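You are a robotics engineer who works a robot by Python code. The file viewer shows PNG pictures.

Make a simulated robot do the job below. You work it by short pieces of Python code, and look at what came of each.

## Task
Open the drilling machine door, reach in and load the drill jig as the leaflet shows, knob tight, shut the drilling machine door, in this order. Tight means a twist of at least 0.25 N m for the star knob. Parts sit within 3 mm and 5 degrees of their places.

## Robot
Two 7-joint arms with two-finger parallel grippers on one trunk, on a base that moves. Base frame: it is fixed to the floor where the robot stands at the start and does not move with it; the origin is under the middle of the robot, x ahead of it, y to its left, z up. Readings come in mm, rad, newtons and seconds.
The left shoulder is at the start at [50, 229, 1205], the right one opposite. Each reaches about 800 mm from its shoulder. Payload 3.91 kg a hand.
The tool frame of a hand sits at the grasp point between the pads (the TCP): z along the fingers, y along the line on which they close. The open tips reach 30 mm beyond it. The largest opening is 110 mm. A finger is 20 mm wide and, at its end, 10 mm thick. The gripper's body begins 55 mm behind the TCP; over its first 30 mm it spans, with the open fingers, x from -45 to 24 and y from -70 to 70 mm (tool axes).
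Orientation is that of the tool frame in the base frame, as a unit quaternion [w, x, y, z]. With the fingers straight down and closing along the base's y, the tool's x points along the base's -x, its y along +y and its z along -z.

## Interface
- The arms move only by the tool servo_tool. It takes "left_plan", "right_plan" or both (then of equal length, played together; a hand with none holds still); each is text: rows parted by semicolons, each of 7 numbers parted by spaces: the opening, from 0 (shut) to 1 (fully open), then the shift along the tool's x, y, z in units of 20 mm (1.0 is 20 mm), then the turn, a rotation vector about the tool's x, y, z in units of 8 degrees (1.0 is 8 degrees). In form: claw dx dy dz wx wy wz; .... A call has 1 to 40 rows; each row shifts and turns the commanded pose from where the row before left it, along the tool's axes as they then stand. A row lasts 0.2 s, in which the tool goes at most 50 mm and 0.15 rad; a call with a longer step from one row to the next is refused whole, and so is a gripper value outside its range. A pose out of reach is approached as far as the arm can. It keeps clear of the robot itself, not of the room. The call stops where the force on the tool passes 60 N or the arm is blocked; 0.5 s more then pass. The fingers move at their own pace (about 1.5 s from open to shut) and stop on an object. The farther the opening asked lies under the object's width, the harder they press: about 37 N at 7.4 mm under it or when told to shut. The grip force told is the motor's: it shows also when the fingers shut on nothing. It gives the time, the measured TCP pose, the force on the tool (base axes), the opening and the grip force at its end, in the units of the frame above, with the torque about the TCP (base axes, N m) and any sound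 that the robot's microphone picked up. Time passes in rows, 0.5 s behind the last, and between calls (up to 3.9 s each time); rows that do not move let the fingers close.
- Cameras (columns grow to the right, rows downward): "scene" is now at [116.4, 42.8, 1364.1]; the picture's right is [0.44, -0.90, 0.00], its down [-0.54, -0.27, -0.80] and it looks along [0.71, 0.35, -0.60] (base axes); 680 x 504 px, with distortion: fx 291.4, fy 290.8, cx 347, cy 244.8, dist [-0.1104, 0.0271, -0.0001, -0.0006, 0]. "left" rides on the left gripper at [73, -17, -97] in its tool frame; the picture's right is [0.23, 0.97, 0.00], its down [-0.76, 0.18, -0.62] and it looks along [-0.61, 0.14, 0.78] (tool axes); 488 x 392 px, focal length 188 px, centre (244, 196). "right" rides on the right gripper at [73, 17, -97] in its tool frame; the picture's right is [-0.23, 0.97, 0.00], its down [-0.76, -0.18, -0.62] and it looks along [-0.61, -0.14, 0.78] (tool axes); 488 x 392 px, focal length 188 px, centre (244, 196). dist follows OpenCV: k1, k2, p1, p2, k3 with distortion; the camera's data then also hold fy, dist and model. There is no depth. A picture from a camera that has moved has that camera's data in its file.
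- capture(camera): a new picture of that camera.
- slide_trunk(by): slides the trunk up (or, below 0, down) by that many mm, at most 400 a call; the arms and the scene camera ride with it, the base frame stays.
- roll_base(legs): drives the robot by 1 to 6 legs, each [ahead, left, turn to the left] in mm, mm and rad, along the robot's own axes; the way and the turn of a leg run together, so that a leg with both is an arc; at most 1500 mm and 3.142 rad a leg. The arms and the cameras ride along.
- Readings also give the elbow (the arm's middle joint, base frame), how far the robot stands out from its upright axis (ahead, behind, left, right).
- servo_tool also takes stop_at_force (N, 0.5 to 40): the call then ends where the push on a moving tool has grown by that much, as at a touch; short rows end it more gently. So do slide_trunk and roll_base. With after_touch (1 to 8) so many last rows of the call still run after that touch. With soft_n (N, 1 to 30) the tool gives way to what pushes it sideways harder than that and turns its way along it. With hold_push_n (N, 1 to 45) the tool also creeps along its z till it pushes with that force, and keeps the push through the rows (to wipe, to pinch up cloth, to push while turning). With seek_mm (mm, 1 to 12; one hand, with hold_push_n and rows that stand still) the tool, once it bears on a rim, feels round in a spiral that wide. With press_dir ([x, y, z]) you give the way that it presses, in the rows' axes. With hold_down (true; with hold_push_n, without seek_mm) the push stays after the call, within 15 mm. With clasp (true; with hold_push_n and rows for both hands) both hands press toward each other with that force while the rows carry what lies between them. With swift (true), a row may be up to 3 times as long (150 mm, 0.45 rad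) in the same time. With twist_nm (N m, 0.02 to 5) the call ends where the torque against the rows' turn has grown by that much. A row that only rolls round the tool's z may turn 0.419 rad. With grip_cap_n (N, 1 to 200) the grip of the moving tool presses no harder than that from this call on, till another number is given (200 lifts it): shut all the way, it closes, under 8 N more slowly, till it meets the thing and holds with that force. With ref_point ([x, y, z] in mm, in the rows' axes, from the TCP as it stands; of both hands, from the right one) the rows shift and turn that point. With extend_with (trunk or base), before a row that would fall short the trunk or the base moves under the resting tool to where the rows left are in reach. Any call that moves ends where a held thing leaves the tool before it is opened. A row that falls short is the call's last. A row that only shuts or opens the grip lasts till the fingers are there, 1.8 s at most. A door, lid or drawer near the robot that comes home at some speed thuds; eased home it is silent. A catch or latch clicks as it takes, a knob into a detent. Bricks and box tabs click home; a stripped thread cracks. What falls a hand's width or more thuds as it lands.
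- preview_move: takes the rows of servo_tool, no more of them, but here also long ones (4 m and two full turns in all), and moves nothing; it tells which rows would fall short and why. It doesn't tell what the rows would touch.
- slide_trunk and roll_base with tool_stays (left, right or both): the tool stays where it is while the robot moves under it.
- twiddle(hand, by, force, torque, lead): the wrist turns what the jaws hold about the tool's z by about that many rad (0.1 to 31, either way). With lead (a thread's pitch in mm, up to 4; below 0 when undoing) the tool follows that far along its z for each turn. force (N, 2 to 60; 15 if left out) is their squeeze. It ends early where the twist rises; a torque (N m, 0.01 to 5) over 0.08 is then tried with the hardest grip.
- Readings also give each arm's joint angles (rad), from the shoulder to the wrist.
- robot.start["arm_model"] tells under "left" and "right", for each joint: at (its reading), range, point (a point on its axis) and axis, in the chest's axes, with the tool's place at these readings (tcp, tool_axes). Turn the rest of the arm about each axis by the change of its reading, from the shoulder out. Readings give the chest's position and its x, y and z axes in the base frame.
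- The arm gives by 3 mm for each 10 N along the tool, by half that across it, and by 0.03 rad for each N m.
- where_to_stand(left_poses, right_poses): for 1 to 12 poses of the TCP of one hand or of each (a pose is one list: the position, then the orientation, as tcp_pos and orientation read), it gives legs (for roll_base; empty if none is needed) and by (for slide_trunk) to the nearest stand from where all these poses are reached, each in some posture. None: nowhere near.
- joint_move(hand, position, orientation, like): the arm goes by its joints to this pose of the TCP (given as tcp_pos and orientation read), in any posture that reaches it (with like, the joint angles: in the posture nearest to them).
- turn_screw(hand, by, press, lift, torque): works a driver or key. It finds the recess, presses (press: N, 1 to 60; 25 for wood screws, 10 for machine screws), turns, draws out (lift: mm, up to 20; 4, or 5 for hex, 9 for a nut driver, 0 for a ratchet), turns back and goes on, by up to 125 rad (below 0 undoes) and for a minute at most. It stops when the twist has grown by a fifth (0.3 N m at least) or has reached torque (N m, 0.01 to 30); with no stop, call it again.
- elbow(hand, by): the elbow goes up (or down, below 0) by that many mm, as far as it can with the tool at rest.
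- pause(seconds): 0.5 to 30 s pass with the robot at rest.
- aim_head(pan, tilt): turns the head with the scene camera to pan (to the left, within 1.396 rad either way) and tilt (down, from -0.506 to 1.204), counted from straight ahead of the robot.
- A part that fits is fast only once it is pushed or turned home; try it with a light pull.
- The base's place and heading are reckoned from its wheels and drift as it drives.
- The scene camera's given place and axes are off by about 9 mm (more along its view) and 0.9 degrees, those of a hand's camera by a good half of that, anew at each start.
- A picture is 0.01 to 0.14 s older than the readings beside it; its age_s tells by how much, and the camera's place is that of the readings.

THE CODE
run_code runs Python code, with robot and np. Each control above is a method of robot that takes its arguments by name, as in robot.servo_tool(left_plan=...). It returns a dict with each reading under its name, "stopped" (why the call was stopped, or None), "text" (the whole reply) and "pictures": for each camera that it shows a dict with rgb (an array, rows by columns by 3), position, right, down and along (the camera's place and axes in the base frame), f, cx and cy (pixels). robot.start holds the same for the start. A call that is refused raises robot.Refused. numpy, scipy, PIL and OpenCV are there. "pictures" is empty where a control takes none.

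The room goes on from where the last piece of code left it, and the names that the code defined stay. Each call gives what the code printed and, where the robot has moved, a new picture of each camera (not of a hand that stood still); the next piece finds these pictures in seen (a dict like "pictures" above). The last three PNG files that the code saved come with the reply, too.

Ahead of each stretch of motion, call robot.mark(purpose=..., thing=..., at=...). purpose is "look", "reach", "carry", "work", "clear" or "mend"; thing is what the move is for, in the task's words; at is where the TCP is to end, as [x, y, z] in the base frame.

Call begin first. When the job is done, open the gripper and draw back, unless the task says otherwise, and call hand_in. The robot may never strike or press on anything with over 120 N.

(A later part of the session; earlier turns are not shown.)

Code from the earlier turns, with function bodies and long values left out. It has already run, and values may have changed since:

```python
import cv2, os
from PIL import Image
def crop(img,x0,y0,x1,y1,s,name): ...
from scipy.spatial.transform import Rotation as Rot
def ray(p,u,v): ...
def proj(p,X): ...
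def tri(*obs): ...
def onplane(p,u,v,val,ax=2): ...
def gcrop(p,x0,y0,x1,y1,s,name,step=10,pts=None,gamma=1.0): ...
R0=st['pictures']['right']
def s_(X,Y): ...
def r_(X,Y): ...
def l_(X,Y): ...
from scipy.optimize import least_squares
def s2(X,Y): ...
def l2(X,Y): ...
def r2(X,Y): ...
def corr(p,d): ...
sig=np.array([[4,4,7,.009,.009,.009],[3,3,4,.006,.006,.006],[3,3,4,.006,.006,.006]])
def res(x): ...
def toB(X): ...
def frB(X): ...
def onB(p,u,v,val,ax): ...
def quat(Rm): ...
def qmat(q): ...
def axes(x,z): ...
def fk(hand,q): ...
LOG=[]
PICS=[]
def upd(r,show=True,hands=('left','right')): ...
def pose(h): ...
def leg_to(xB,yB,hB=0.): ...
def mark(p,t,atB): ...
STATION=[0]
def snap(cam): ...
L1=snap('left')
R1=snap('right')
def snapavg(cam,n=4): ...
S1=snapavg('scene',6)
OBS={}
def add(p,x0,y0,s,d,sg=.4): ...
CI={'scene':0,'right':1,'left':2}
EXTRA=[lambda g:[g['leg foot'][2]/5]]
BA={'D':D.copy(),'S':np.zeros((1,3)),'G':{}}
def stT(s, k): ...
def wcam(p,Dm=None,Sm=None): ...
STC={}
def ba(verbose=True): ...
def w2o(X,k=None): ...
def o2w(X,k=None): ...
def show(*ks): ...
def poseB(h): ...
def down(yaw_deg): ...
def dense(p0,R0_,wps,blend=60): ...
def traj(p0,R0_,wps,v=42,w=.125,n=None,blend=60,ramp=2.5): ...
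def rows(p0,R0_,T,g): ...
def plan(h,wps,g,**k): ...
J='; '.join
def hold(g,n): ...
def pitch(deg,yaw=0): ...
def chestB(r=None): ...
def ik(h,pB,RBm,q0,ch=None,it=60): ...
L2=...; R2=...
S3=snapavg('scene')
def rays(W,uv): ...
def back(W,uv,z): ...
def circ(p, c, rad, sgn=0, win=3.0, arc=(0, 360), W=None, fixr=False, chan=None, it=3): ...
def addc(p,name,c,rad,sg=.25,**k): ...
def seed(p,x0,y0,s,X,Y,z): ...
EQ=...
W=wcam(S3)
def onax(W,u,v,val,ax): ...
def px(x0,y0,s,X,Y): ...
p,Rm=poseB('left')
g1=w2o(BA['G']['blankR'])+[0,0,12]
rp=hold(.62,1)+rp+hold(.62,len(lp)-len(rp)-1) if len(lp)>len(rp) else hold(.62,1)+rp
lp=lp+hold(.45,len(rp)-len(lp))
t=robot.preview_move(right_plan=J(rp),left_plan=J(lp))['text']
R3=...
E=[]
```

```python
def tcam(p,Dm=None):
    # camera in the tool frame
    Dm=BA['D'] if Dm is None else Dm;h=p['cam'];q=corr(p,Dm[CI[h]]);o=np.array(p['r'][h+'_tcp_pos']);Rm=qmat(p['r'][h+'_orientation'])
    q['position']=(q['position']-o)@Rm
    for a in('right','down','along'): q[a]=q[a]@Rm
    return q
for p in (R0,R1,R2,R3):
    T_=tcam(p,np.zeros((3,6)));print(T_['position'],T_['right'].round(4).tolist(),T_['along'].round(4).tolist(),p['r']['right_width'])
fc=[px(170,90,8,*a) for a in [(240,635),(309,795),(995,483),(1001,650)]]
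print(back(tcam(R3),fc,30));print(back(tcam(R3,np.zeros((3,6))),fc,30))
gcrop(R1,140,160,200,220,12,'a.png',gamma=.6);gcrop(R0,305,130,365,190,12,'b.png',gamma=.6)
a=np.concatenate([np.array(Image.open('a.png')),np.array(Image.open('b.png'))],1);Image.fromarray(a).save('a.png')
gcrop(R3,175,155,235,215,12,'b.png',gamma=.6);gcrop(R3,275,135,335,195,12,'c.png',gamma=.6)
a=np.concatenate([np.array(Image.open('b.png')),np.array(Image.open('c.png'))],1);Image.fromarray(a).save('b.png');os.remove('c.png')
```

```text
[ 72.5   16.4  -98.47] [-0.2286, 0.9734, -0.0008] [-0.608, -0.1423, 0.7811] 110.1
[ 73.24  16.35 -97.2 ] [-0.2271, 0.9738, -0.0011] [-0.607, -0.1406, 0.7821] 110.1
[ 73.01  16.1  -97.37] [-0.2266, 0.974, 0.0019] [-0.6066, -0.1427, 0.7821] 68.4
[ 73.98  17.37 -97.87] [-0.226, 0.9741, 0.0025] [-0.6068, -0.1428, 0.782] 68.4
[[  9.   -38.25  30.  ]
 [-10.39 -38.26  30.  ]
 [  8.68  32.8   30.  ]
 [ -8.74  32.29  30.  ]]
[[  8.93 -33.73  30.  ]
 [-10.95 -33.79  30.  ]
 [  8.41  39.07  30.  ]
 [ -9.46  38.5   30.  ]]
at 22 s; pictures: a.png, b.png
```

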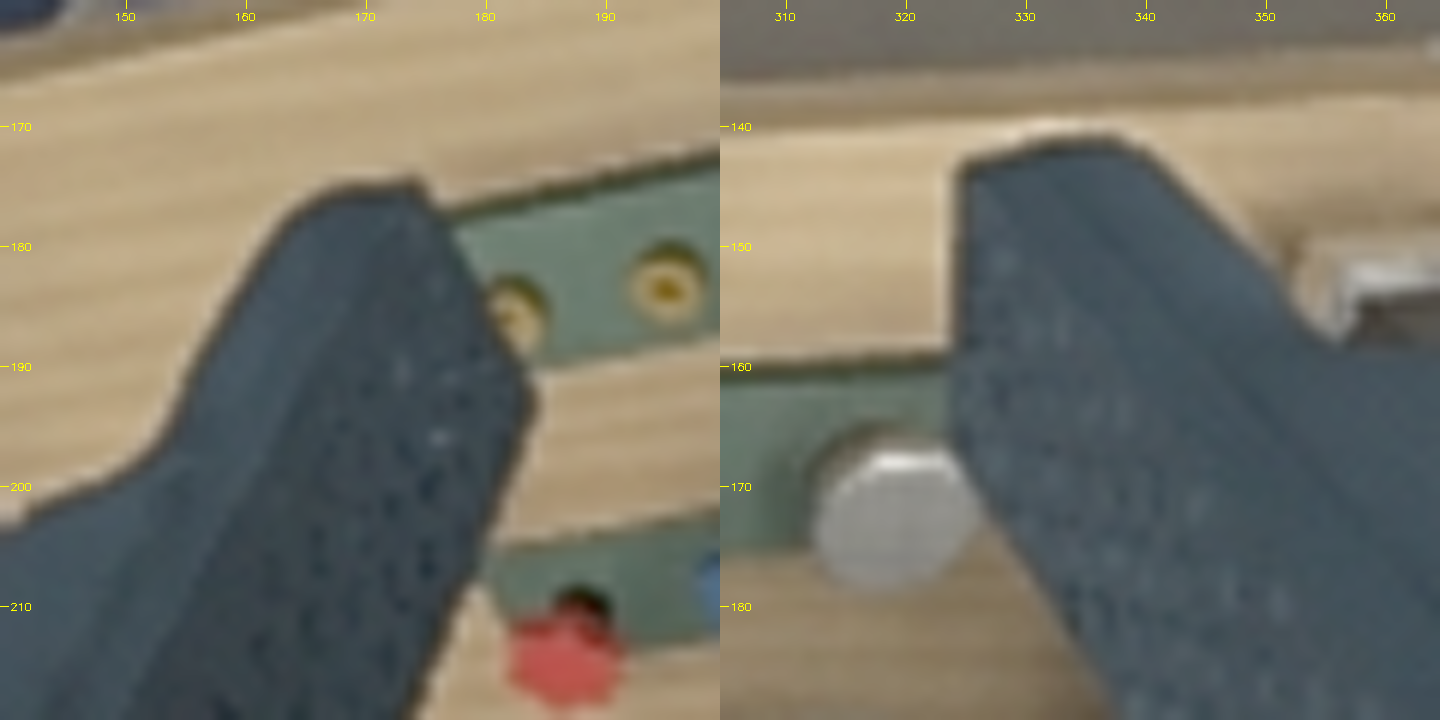

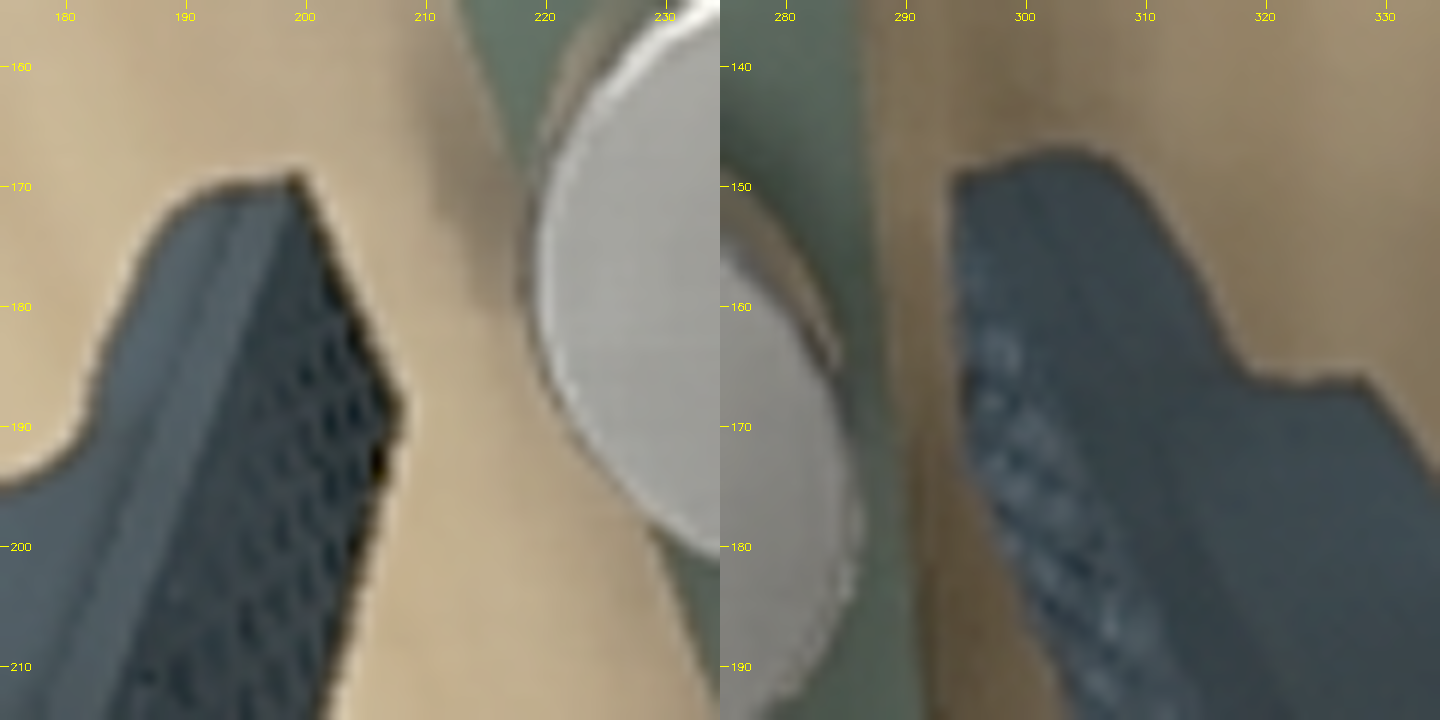

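```python
for p in PICS:
    if p['cam']=='scene': print(p['i'],p['position'],p['along'].round(4).tolist(),p['r']['chest position'],p['r']['robot x, y, heading'])
def nomT(h):
    Ts=[];seen_=set()
    for p in PICS:
        if p['cam']==h and id(p['r']) not in seen_: seen_.add(id(p['r']));Ts.append(tcam(p,np.zeros((3,6))))
    q=dict(Ts[0]);q['position']=np.mean([t['position'] for t in Ts]+[[73,17 if h=='right' else -17,-97]]*2,0)
    Rm=Rot.from_matrix([np.stack([t['right'],t['down'],t['along']],1) for t in Ts]).mean().as_matrix();q['right'],q['down'],q['along']=Rm.T
    return q
NT=nomT('right');print(NT['position'])
FING=[]
for (sx,sy,w),uv in [((1,-1,110.1),px(140,160,12,420,174)),((-1,-1,110.1),px(140,160,12,541,405)),((1,1,110.1),px(305,130,12,954-720,162)),((-1,1,110.1),px(305,130,12,952-720,440)),
  ((1,-1,68.4),px(175,155,12,301,169)),((-1,-1,68.4),px(175,155,12,408,412)),((1,1,68.4),px(275,135,12,950-720,175)),((-1,1,68.4),px(275,135,12,959-720,455))]:
    FING.append((sx,sy,w,*uv))
FING=np.array(FING)
from scipy.sparse import lil_matrix
BA['N']={};BA['F']=np.array([10,0,30.]);PN=np.array([.3,.3,.3,.0007,.0007,.0007])
def wcam(p,Dm=None,Sm=None,N=None):
    Dm=BA['D'] if Dm is None else Dm;Sm=BA['S'] if Sm is None else Sm;N=BA['N'].get(p['i'],np.zeros(6)) if N is None else N
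    q=corr(p,Dm[CI[p['cam']]]+N);k=min(p['stn'],len(Sm)-1);Rm,t=stT(Sm[k],k)
    q['position']=Rm@toB(q['position'])+t
    for a in('right','down','along'): q[a]=Rm@toB(q[a])
    return q
TOOLOBS=[]
def ba(verbose=True):
    for p in PICS:
        if p['stn'] not in STC: STC[p['stn']]=toB(list(p['r']['robot x, y, heading'][:2])+[0])
    ns=max(STC)+1
    S=np.array([BA['S'][min(i,len(BA['S'])-1)] for i in range(ns)])
    nm=[k for k in OBS if len(OBS[k])>=2]
    X=np.array([BA['G'][k] if k in BA['G'] else tri(*[(wcam(PICS[i],BA['D'],S),u,v) for i,(u,v,_) in OBS[k].items()])[0] for k in nm])
    by={}
    for j,k in enumerate(nm):
        for i,o in OBS[k].items(): by.setdefault(i,[]).append((j,*o))
    by={i:np.array(v) for i,v in by.items()};ids=list(by);a0=18;a1=a0+3*(ns-1);a2=a1+3;a3=a2+6*len(ids)
    def un(x): return x[:18].reshape(3,6),np.r_[np.zeros(3),x[a0:a1]].reshape(-1,3),x[a1:a2],x[a2:a3].reshape(-1,6),x[a3:].reshape(-1,3)
    def fo(x):
        Dm,Sm,F,N,X=un(x);r=[(Dm/sig).ravel(),(np.diff(Sm,axis=0)/[4,4,.006]).ravel(),(N/PN).ravel(),(F-[10,0,30])/[.6,.7,.6]]
        r.append(((proj(corr(NT,Dm[1]),np.c_[FING[:,0]*F[0],FING[:,1]*(FING[:,2]/2+F[1]),0*FING[:,0]+F[2]])-FING[:,3:])/.4).ravel())
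        g=dict(zip(nm,X))
        r.append([(g[a][c]-g[b][c])/s for a,b,c,s in EQ if a in g and b in g])
        for e in EXTRA: r.append(e(g))
        return np.concatenate(r)
    def fp(x,n):
        Dm,Sm,F,N,X=un(x);i=ids[n];o=by[i]
        return ((proj(wcam(PICS[i],Dm,Sm,N[n]),X[o[:,0].astype(int)])-o[:,1:3])/o[:,3:4]).ravel()
    f=lambda x:np.concatenate([fo(x)]+[fp(x,n) for n in range(len(ids))])
    xs=np.r_[sig.ravel(),np.tile([4,4,.006],ns-1),np.ones(3),np.tile(PN,len(ids)),np.ones(X.size)*2]
    def jac(x):
        h=xs*1e-4;I=np.eye(len(x));f0=fo(x);Jm=[np.stack([(fo(x+h[k]*I[k])-f0)/h[k] for k in range(len(x))],1)]
        for n,i in enumerate(ids):
            p=PICS[i];f0=fp(x,n);Jn=np.zeros((len(f0),len(x)));c=CI[p['cam']]
            for k in list(range(6*c,6*c+6))+(list(range(a0+3*p['stn']-3,a0+3*p['stn'])) if p['stn'] else []): Jn[:,k]=(fp(x+h[k]*I[k],n)-f0)/h[k]
            Jn[:,a2+6*n:a2+6*n+6]=Jn[:,6*c:6*c+6]
            js=by[i][:,0].astype(int)
            for d in range(3):
                e=np.zeros(len(x));e[a3+d::3]=1e-3;df=((fp(x+e,n)-f0)/1e-3).reshape(-1,2)
                for m,j in enumerate(js): Jn[2*m:2*m+2,a3+3*j+d]=df[m]
            Jm.append(Jn)
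        return np.concatenate(Jm)
    x0=np.r_[BA['D'].ravel(),S[1:].ravel(),BA['F'],np.array([BA['N'].get(i,np.zeros(6)) for i in ids]).ravel(),X.ravel()]
    so=least_squares(f,x0,jac=jac,loss='soft_l1',x_scale=xs,max_nfev=25,ftol=1e-5)
    Dm,Sm,F,N,X=un(so.x);BA.update(D=Dm,S=Sm,F=F,N=dict(zip(ids,N)),G=dict(zip(nm,X)))
    try: BA['sd']=dict(zip(nm,np.sqrt(np.diag(np.linalg.inv(so.jac.T@so.jac)))[a3:].reshape(-1,3)))
    except Exception: BA['sd']={}
    if verbose:
        print('cost',round(so.cost,1),'n',len(so.fun),'F',F);print(np.c_[Dm[:,:3],np.degrees(Dm[:,3:])][1]);print(np.c_[Sm[:,:2],np.degrees(Sm[:,2])][-2:])
        for k in nm:
            for i,(u,v,s) in OBS[k].items():
                e=proj(wcam(PICS[i]),BA['G'][k])[0]-[u,v]
                if np.linalg.norm(e)>3*s: print('  outlier',k,i,e)
def toolW(p):
    # tool pose in the world frame, from the picture's camera pose
    W=wcam(p);T_=corr(NT,BA['D'][1]);Rw=np.stack([W['right'],W['down'],W['along']],1);Rt=np.stack([T_['right'],T_['down'],T_['along']],1)
    Rm=Rw@Rt.T;return W['position']-Rm@T_['position'],Rm
ba();show('blankR','blankL','plate mid','bushL','holeL','holeR');print(BA['N'][R2['i']],BA['N'][R3['i']])
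t,Rm=toolW(R3);print(w2o(t),(BA['G']['blankR']-t)@Rm)
```

```text
0 [ 116.4   42.8 1364.1] [0.7148, 0.3517, -0.6044] [-0.3, 1.1, 1204.4] [-1.6, 1.8, 0.0]
3 [ 188.9  406.8 1364. ] [0.7645, 0.2222, -0.6051] [66.3, 385.0, 1204.7] [65.8, 382.7, -0.176]
6 [ 188.9  406.8 1364. ] [0.7645, 0.2222, -0.6051] [66.3, 385.0, 1204.7] [65.8, 382.7, -0.176]
9 [ 188.1  405.6 1363.5] [0.765, 0.2228, -0.6043] [66.5, 384.1, 1203.9] [65.6, 382.3, -0.176]
10 [ 188.2  404.9 1364.7] [0.7648, 0.2237, -0.6042] [66.7, 383.3, 1205.7] [65.7, 382.5, -0.175]
[ 73.12  16.7  -97.48]
cost 59.5 n 452 F [ 9.61  0.69 29.79]
[-2.08 -1.66  3.72 -0.14 -0.11 -0.15]
[[0.   0.   0.  ]
 [0.29 2.55 0.34]]
blankR           [571.27 222.14 849.08] odo [569.96 216.19 849.08] sd [0.94 0.87 1.06]
blankL           [571.3  302.04 849.02] odo [570.47 296.09 849.02] sd [0.99 0.9  1.08]
plate mid        [710.87 222.08 827.68] odo [709.56 215.29 827.68] sd [1.11 0.92 1.11]
bushL            [571.07 147.45 830.48] odo [569.31 141.5  830.48] sd [0.92 0.88 1.06]
holeL            [687.13 701.71 891.98] odo [688.68 695.06 891.98] sd [1.7  1.59 1.6 ]
holeR            [686.78 601.65 891.95] odo [687.74 595.   891.95] sd [1.68 1.4  1.61]
[ 0.19 -0.01 -0.17  0.    0.    0.  ] [-0.65 -0.01  0.15  0.   -0.    0.  ]
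[566.96 216.21 864.94] [ 0.01  3.   15.86]
at 22 s; pictures: none, as the robot has not moved
```

```python
PN=np.array([.5,.5,.5,.001,.001,.001])
def rel(h,wps,g,**k):
    p,Rm=poseB(h);return plan(h,[(p+np.array(w[0],float),*w[1:]) if isinstance(w,tuple) else (p+np.array(w,float),None) for w in wps],g,**k)
mark('reach','first blank for the drill jig',[569.8,216,862])
r=upd(robot.servo_tool(right_plan=J(rel('right',[[2.8,0,-3]],.5,n=2)+hold(0,1))),hands=['right'])
R4=snapavg('right')
```

```text
stopped: None | t 24.1 | base [65.6, 382.3, -0.176] | chest z 1205.2
right B [570.17 215.97 860.3 ] x [0.008, 1.0, -0.002] z [-0.001, -0.002, -1.0] w 47.1 g 37.0 F [ 0.46  0.28 -0.5 ] T [-0.02  0.03  0.  ] elb [ 340.94   58.98 1165.1 ] q [1.463, 0.38, -1.936, 1.063, -1.459, 1.169, -0.892]
  > right joints allow a turn about the tool's z of: [3.84, -2.094]
at 24 s; pictures: scene, right
```

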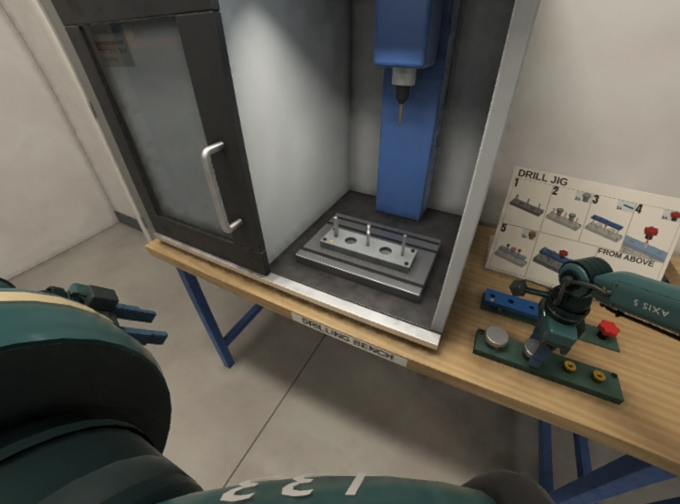

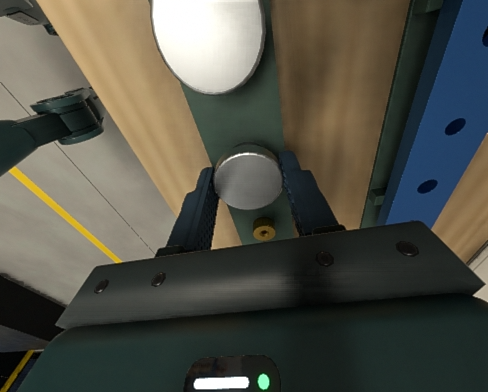

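```python
p,Rm=poseB('right')
mark('carry','first blank for the drill jig',[688,695,935])
rp=plan('right',[(p+[0,0,110],None,70),((345,215,1030),down(89.6))],0)
t=robot.preview_move(right_plan=J(rp))['text'];print(t,len(rp))
r=upd(robot.servo_tool(right_plan=J(rp)),hands=['right'])
print(r['stands out'])
if r['stopped'] is None and r['right_width']>45:
    r=upd(robot.roll_base(legs=[leg_to(110,855,np.radians(-.35))]),hands=['right']);STATION[0]=2
    mark('look','drill jig',poseB('right')[0])
    r=upd(robot.aim_head(pan=-.5,tilt=.7),show=False)
    S4=snapavg('scene');R5=snapavg('right');print(toB(r['robot x, y, heading'][:2]+[0]))
```

```text
every row is in reach 11
stopped: None | t 26.8 | base [65.6, 382.3, -0.176] | chest z 1206.0
right B [ 345.18  213.6  1030.8 ] x [0.008, 1.0, -0.002] z [-0.001, -0.002, -1.0] w 47.1 g 36.9 F [ 0.38  0.16 -4.2 ] T [-0.01 -0.02  0.  ] elb [ 251.69  -65.66 1274.3 ] q [1.92, 0.869, -1.899, 2.244, -1.428, 1.391, -0.246]
  > right joints allow a turn about the tool's z of: [3.316, -2.618]
[401.0, 295.0, 552.0, 520.0]
stopped: None | t 31.3 | base [247.1, 815.3, -0.181] | chest z 1207.0
right B [ 452.91  669.53 1031.4 ] x [0.013, 1.0, -0.002] z [-0.001, -0.002, -1.0] w 47.1 g 36.5 F [-0.16 -0.23 -3.8 ] T [0.02 0.   0.02] elb [ 358.35  389.38 1274.3 ] q [1.92, 0.869, -1.899, 2.243, -1.429, 1.389, -0.246]
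[109.16 844.8    0.  ]
at 33 s; pictures: scene, right, left
```

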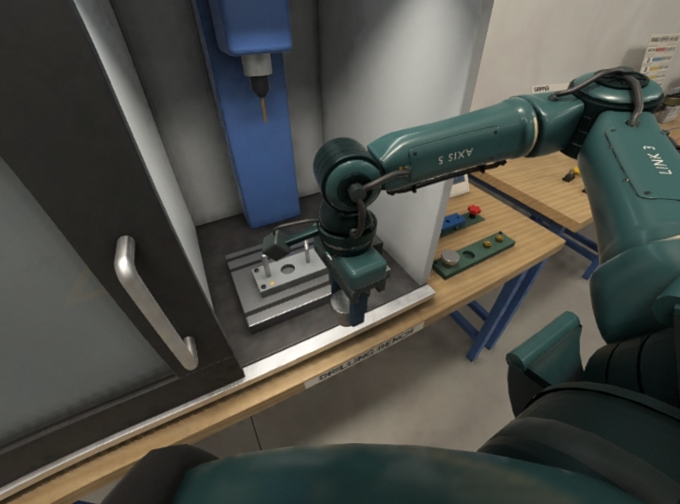

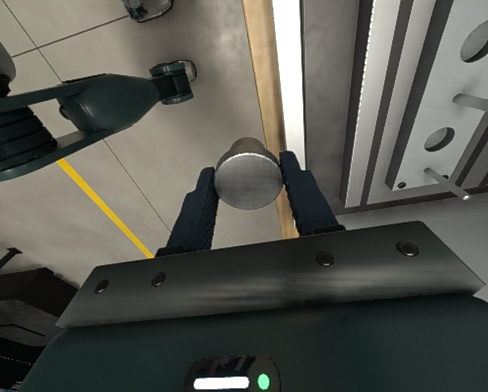

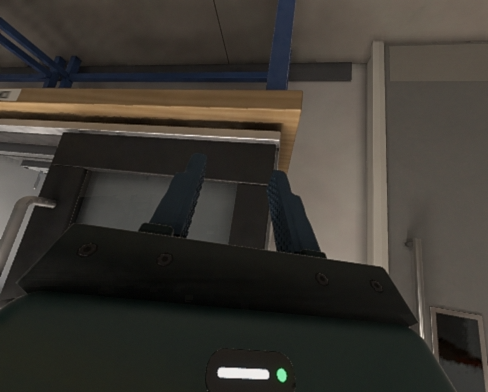

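```python
def overlay(p,x0,y0,x1,y1,s,name,extra=None,gamma=.8,step=10):
    W=wcam(p);X=np.array(list(BA['G'].values()));X=X[(X-W['position'])@W['along']>30];pts=proj(W,X);pts=pts[np.abs(pts).max(1)<2000]
    if extra is not None: pts=np.r_[pts,extra]
    gcrop(p,x0,y0,x1,y1,s,name,pts=pts,gamma=gamma,step=step)
overlay(R5,330,0,488,220,5,'a.png')
overlay(S4,210,200,530,330,5,'b.png')
gcrop(R5,195,120,305,230,10,'c.png',gamma=.8)
```

```text
at 33 s; pictures: a.png, b.png, c.png
```

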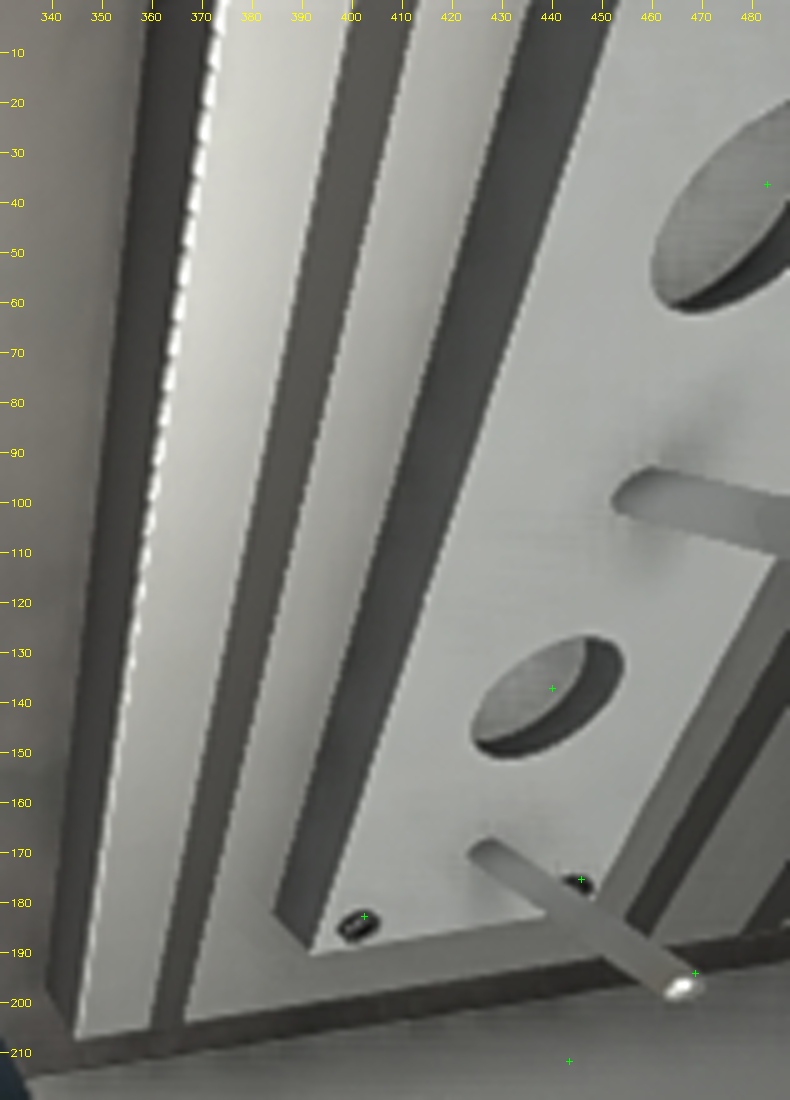

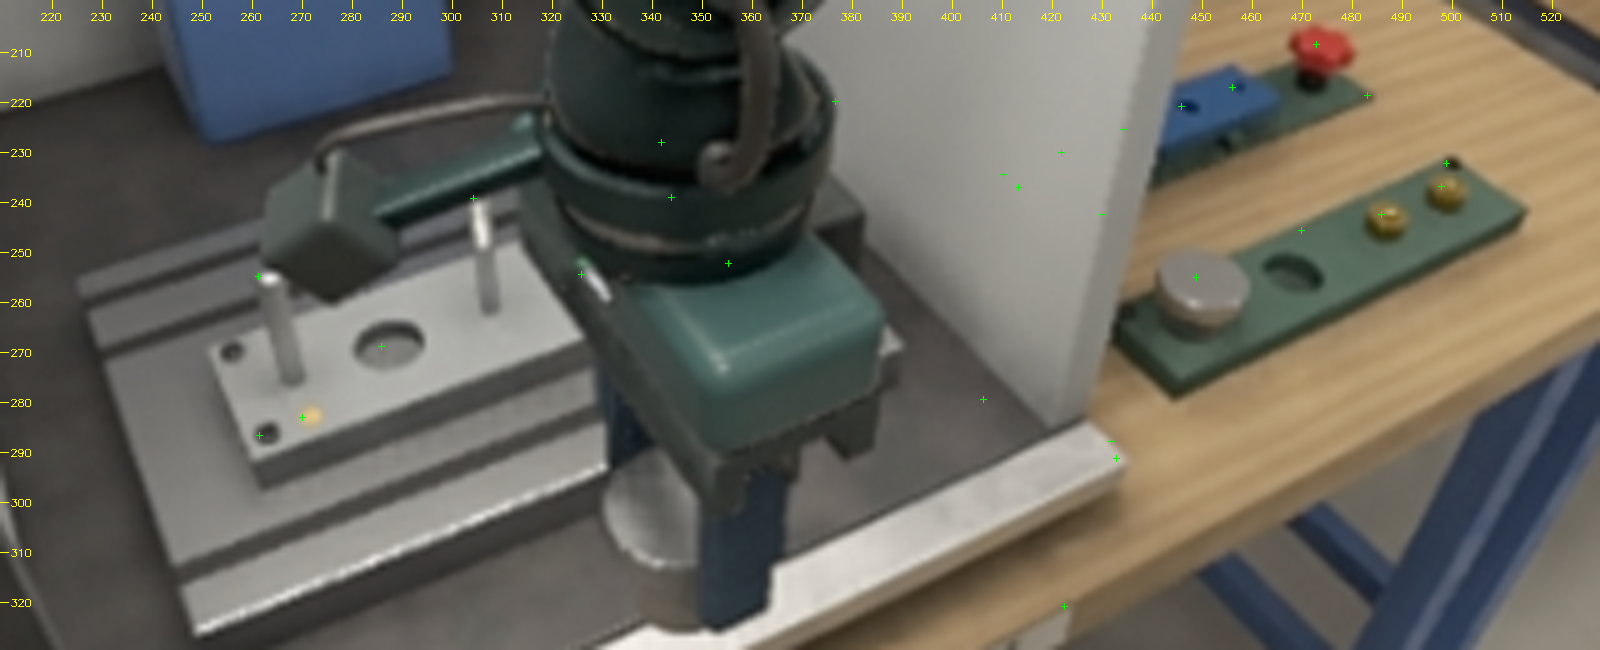

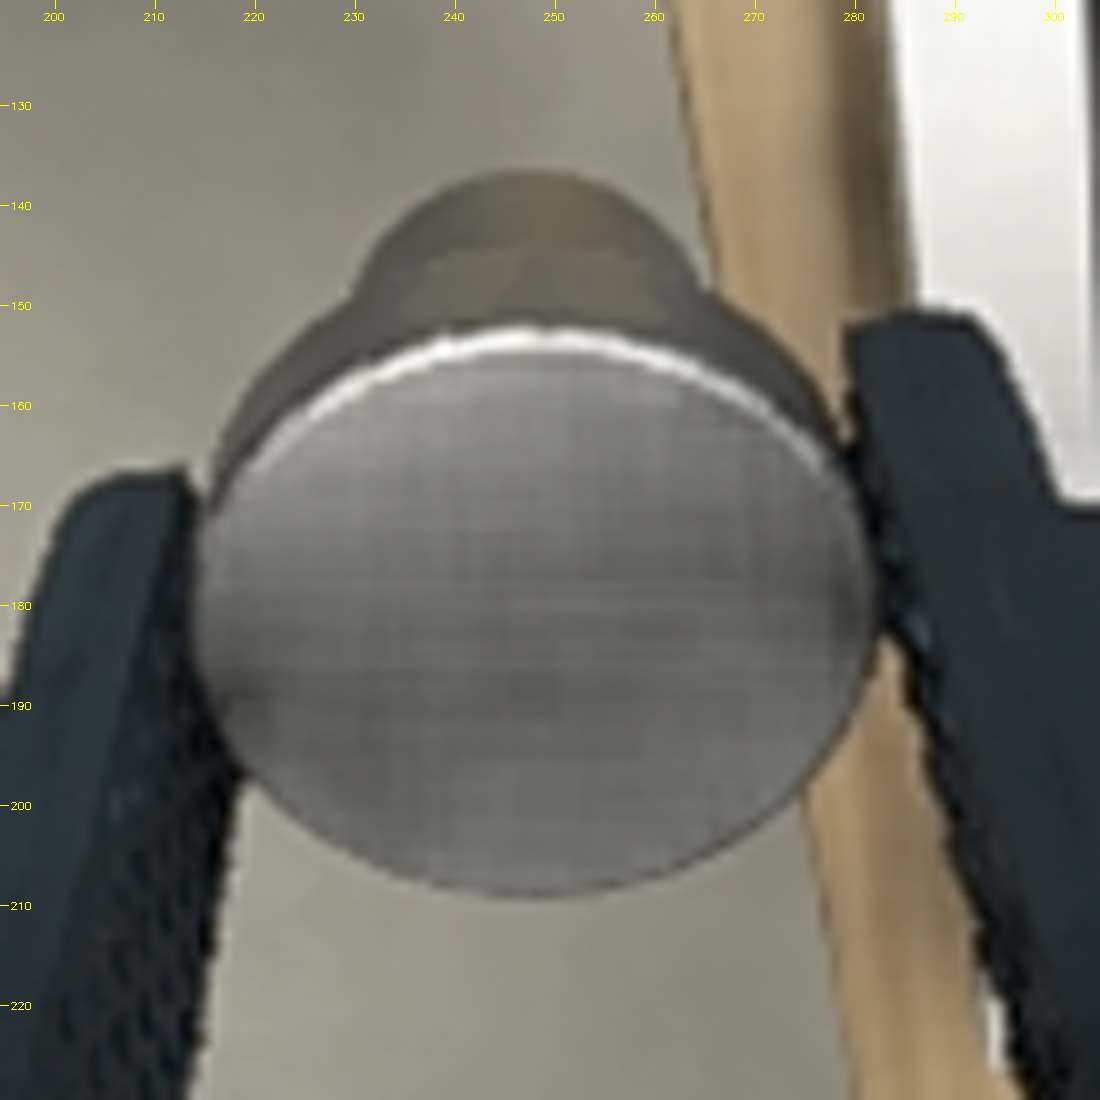

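```python
add(S4,210,200,5,{'jig dot':(310,415),'jig screw':(267,433),'jig screw BL':(232,352),'jig pinL top':(270,277),'blankL':(1202,279),'plate bR':(1188,107),'plate hR':(1239,88),'knob':(1322,46),'tray screw':(1452,164),'tray2 corner':(1374,96),'bushL':(1388,215),'bushR':(1448,187)})
add(L1,0,90,5,{'jig screw BL':(1037,561)})
add(R5,330,0,5,{'jig screw FR':(359,926),'pinR top':(683,988)})
addc(S4,'holeL',seed(S4,210,200,5,389,345,892),16,sgn=1,win=1.5)
addc(R5,'holeR',seed(R5,330,0,5,548,698,892),16,sgn=1,win=2)
EQ+=[('jig screw','jig screw BL',2,.3)]
ba();show('holeL','holeR','jig pinL top','pinR top','stud top','blankL')
TC=lambda: corr(NT,BA['D'][1])
for z in (11,12,13):
    c,rad,e,E=circ(R5,[0,0,z],23,W=TC(),win=1.5);print('top',c,rad,e)
for z in (48,52,56,60):
    c,rad,e,E=circ(R5,[0,0,z],15,W=TC(),win=3,arc=(-65,65),sgn=1);print('stem',c,rad,e)
```

```text
holeL 13 [685.71 698.33 892.  ] r 15.98 err 0.21 72
holeR 14 [686.41 598.42 892.  ] r 16.22 err 0.13 72
cost 58.0 n 502 F [ 9.6   0.65 29.82]
[-2.04 -1.69  3.86 -0.13 -0.12 -0.12]
[[ 0.43  2.61  0.33]
 [-1.97  4.83  0.49]]
holeL            [687.32 701.5  892.02] odo [688.   691.73 892.02] sd [1.66 1.56 1.46]
holeR            [687.08 601.49 891.97] odo [686.91 591.73 891.97] sd [1.61 1.41 1.46]
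jig pinL top     [686.54 746.06 954.44] odo [687.61 736.3  954.44] sd [1.84 1.71 1.54]
pinR top         [686.6  556.73 954.65] odo [686.05 546.97 954.65] sd [1.76 1.46 1.39]
stud top         [684.04 650.8  960.48] odo [684.29 641.06 960.48] sd [2.97 1.81 2.33]
blankL           [571.44 301.96 848.77] odo [568.72 293.2  848.77] sd [1.1  1.   1.13]
top [ 0.45  0.1  11.  ] 23.182780797395083 0.10229442083350548
top [-0.23 -0.04 12.  ] 23.40785621766427 0.10544721896882692
top [-0.93 -0.18 13.  ] 23.625886944603646 0.1072891409906056
stem [-1.09 -0.66 48.  ] 16.13191276341668 0.3191957365398608
stem [ 2.29  0.33 52.  ] 15.369783231880263 0.07872052700184184
stem [ 0.36 -0.05 56.  ] 15.793858663480918 0.08209812038931297
stem [-1.57 -0.44 60.  ] 16.212613483850827 0.08049531633959717
at 33 s; pictures: none, as the robot has not moved
```

```python
h=w2o(BA['G']['holeL']);YAW=90-np.degrees(BA['S'][-1][2]);print(h,YAW)
mark('carry','first blank for the drill jig',[h[0],h[1],935])
rp=plan('right',[((h[0]-15,h[1],1030),down(YAW),30),((h[0],h[1],995),None)],0,v=34)
t=robot.preview_move(right_plan=J(rp))['text'];print(t,len(rp))
if t.startswith('every'):
    r=upd(robot.servo_tool(right_plan=J(rp)),hands=['right']);R6=snapavg('right')
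    overlay(R6,150,0,370,240,5,'a.png')
```

```text
[688.   691.73 892.02] 89.51164423840741
every row is in reach 10
stopped: stopped in row 8 (right hand): the held thing left the tool; the commanded pose is now the measured one | t 34.8 | base [247.0, 815.2, -0.181] | chest z 1207.0
right B [ 604.46  684.86 1033.1 ] x [0.013, 1.0, -0.0] z [-0.003, -0.0, -1.0] w 0.0 g 25.9 F [0.08 0.12 0.5 ] T [ 0.05  0.01 -0.01] elb [ 414.71  454.89 1262.3 ] q [1.805, 0.597, -1.85, 1.604, -1.377, 1.424, -0.606]
  > right joints allow a turn about the tool's z of: [3.665, -2.269]
  > heard: thud, thud, thud
  > stopped in row 8 (right hand): the held thing left the tool; the commanded pose is now the measured one
at 35 s; pictures: scene, right, a.png
```

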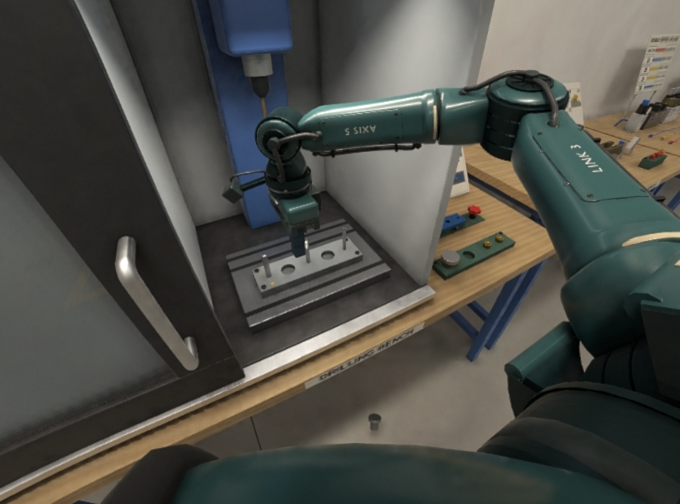

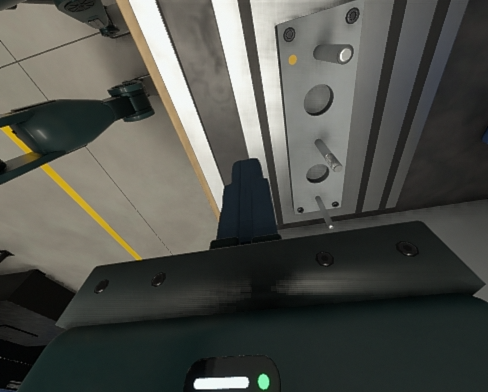

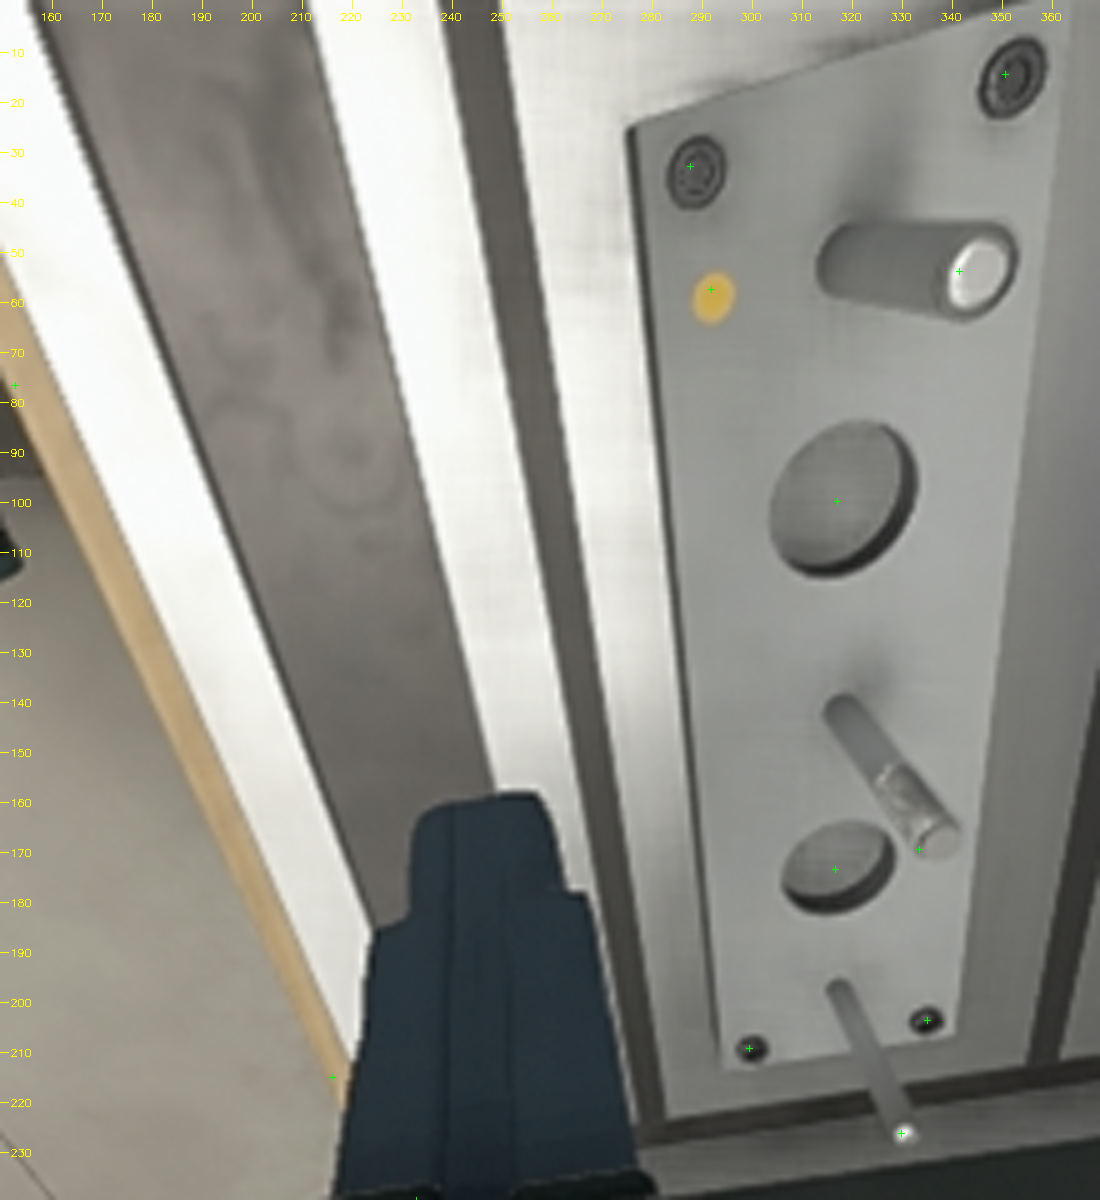

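```python
print(rp)
print(LOG[-1]['text'])
S5=snapavg('scene',6);L5=snapavg('left')
gcrop(S5,345,395,405,450,16,'a.png',gamma=.7,step=5)
for z in (0,22,44): print(back(wcam(S5),[[374,421]],z))
X=back(wcam(S5),[[374,421]],22)[0];print(proj(wcam(R6),X),proj(wcam(L5),X))
gcrop(R6,0,0,250,250,4,'b.png',pts=proj(wcam(R6),X),gamma=.7)
gcrop(L5,0,0,488,200,3,'c.png',pts=proj(wcam(L5),X),gamma=.6,step=20)
```

```text
['0.0000 0.0388 0.3354 0.0016 -0.0003 0.0003 -0.0009', '0.0000 0.1162 1.0062 0.0050 -0.0008 0.0010 -0.0027', '0.0000 0.1834 1.5932 0.0081 -0.0013 0.0016 -0.0043', '0.0000 0.1921 1.6772 0.0089 -0.0014 0.0017 -0.0046', '0.0000 0.1910 1.6773 0.0092 -0.0014 0.0017 -0.0046', '0.0000 0.1899 1.6774 0.0096 -0.0014 0.0017 -0.0046', '0.0000 0.1887 1.6775 0.0128 -0.0014 0.0017 -0.0046', '0.0000 0.1354 1.4409 0.5966 -0.0011 0.0013 -0.0037', '0.0000 0.0228 0.5403 0.8486 0.0000 0.0000 0.0000', '0.0000 0.0011 0.1330 0.3103 0.0000 0.0000 0.0000']
clock: 34.8
left_tcp_pos: [536.7, 1234.5, 985.8]
left_orientation: [0.331, 0.236, 0.91, -0.084]
left_wrist_force: [0.0, 0.1, 0.0]
left_wrist_torque: [-0.04, 0.0, 0.02]
left_width: 49.8
left_grasp_force: 0.0
left_joint angles: [-0.689, 0.365, 1.246, 2.302, 1.443, -1.607, -0.691]
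left_elbow: [186.5, 1189.4, 985.3]
right_tcp_pos: [709.2, 575.7, 1033.1]
right_orientation: [-0.001, 0.767, 0.641, -0.001]
right_wrist_force: [0.1, 0.1, 0.5]
right_wrist_torque: [0.05, 0.0, -0.01]
right_width: 0.0
right_grasp_force: 25.9
right_joint angles: [1.805, 0.597, -1.85, 1.604, -1.377, 1.424, -0.606]
right_elbow: [484.1, 380.2, 1262.3]
right joints allow a turn about the tool's z of: [3.665, -2.269]
trunk travel left (down, up): [-427.0, 76.0]
robot x, y, heading: [247.0, 815.2, -0.181]
stands out: [552.0, 295.0, 552.0, 457.0]
chest position: [248.2, 817.2, 1207.0]
chest axes: [[0.9839, -0.1785, 0.0], [0.1785, 0.9839, 0.0], [0.0, 0.0, 1.0]]
head pan, tilt: [-0.499, 0.7]
heard: thud, thud, thud
stopped in row 8 (right hand): the held thing left the tool; the commanded pose is now the measured one
[[532.31 499.22   0.  ]]
[[527.14 504.25  22.  ]]
[[521.97 509.29  44.  ]]
[[240.17 109.57]] [[ 68.39 -75.41]]
at 36 s; pictures: a.png, b.png, c.png
```

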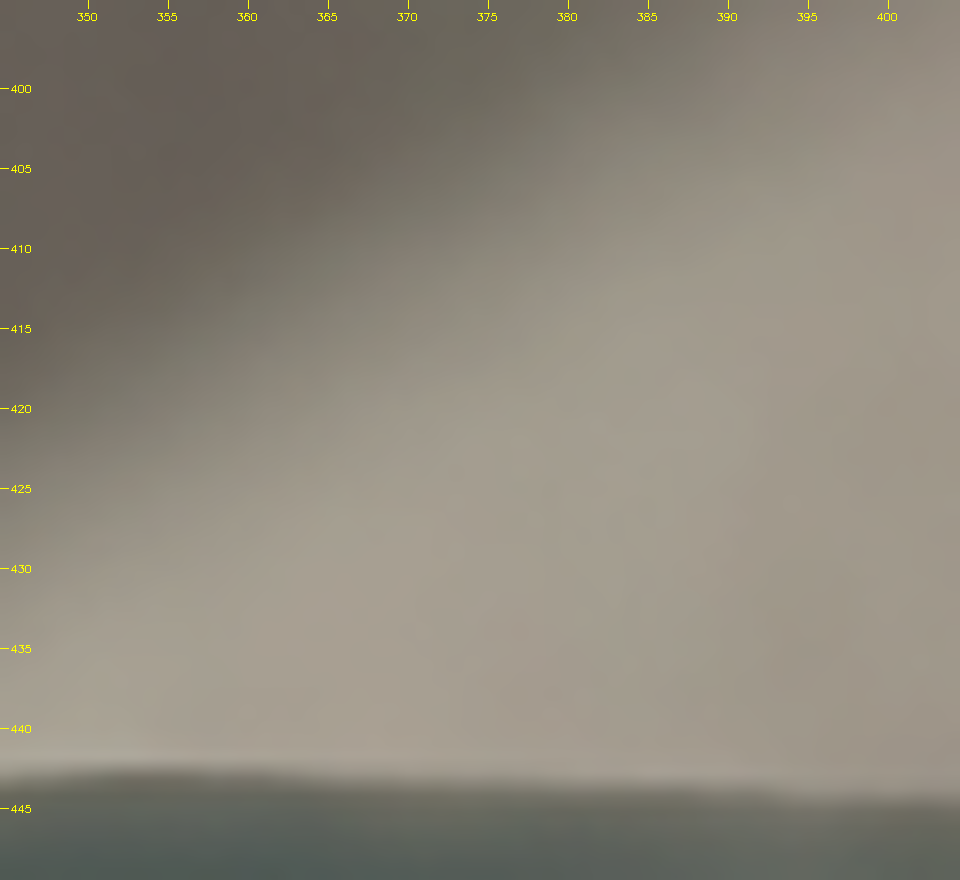

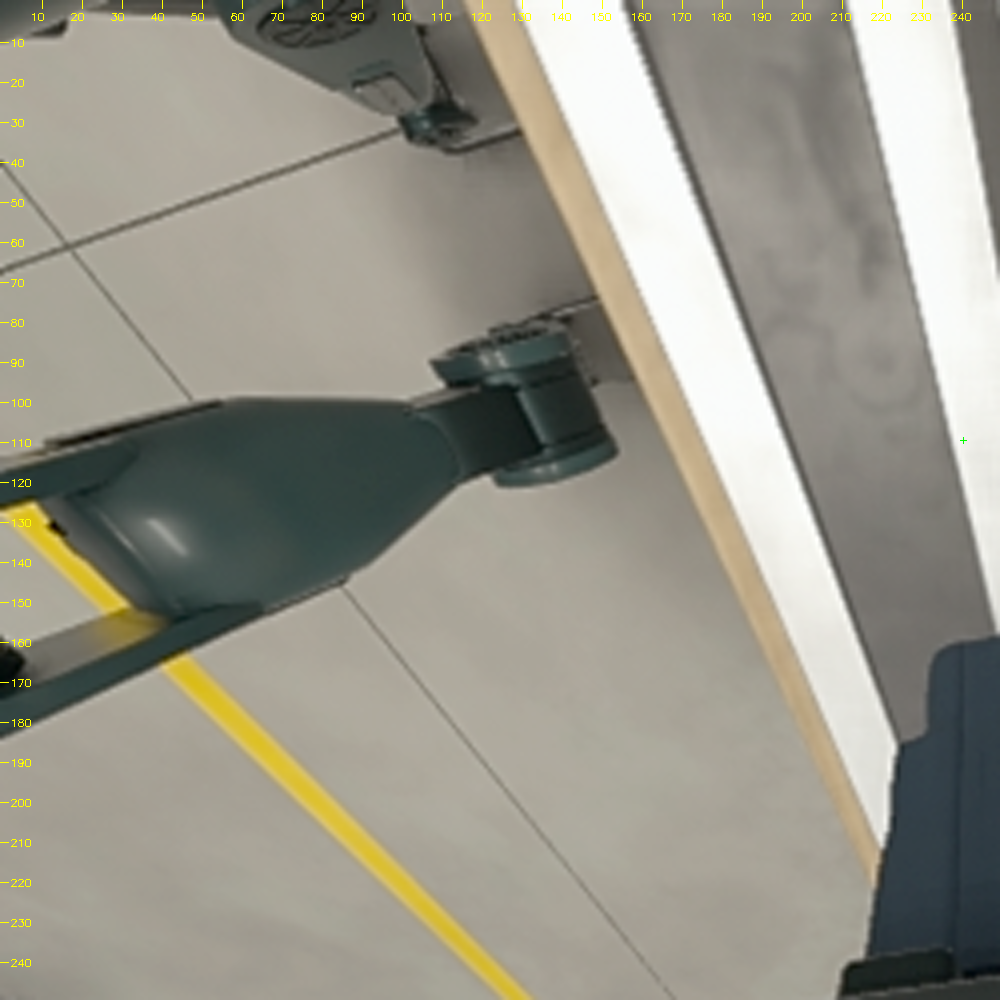

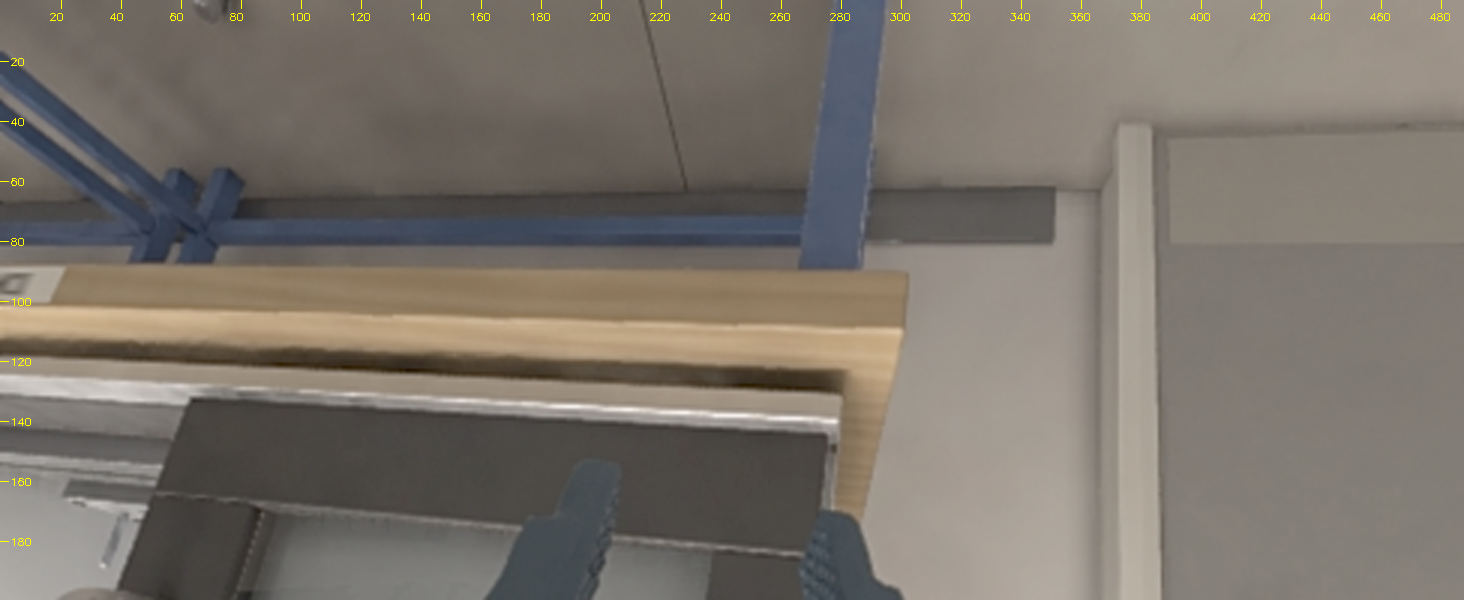

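```python
S6=snapavg('scene',3);L6=snapavg('left',3)
gcrop(L6,30,0,130,50,10,'a.png',gamma=.6)
gcrop(S6,0,0,680,504,2,'b.png',gamma=.6,step=20)
print(back(wcam(L5),[[69,1]],20))
```

```text
[[733.18 241.48  20.  ]]
at 36 s; pictures: a.png, b.png
```

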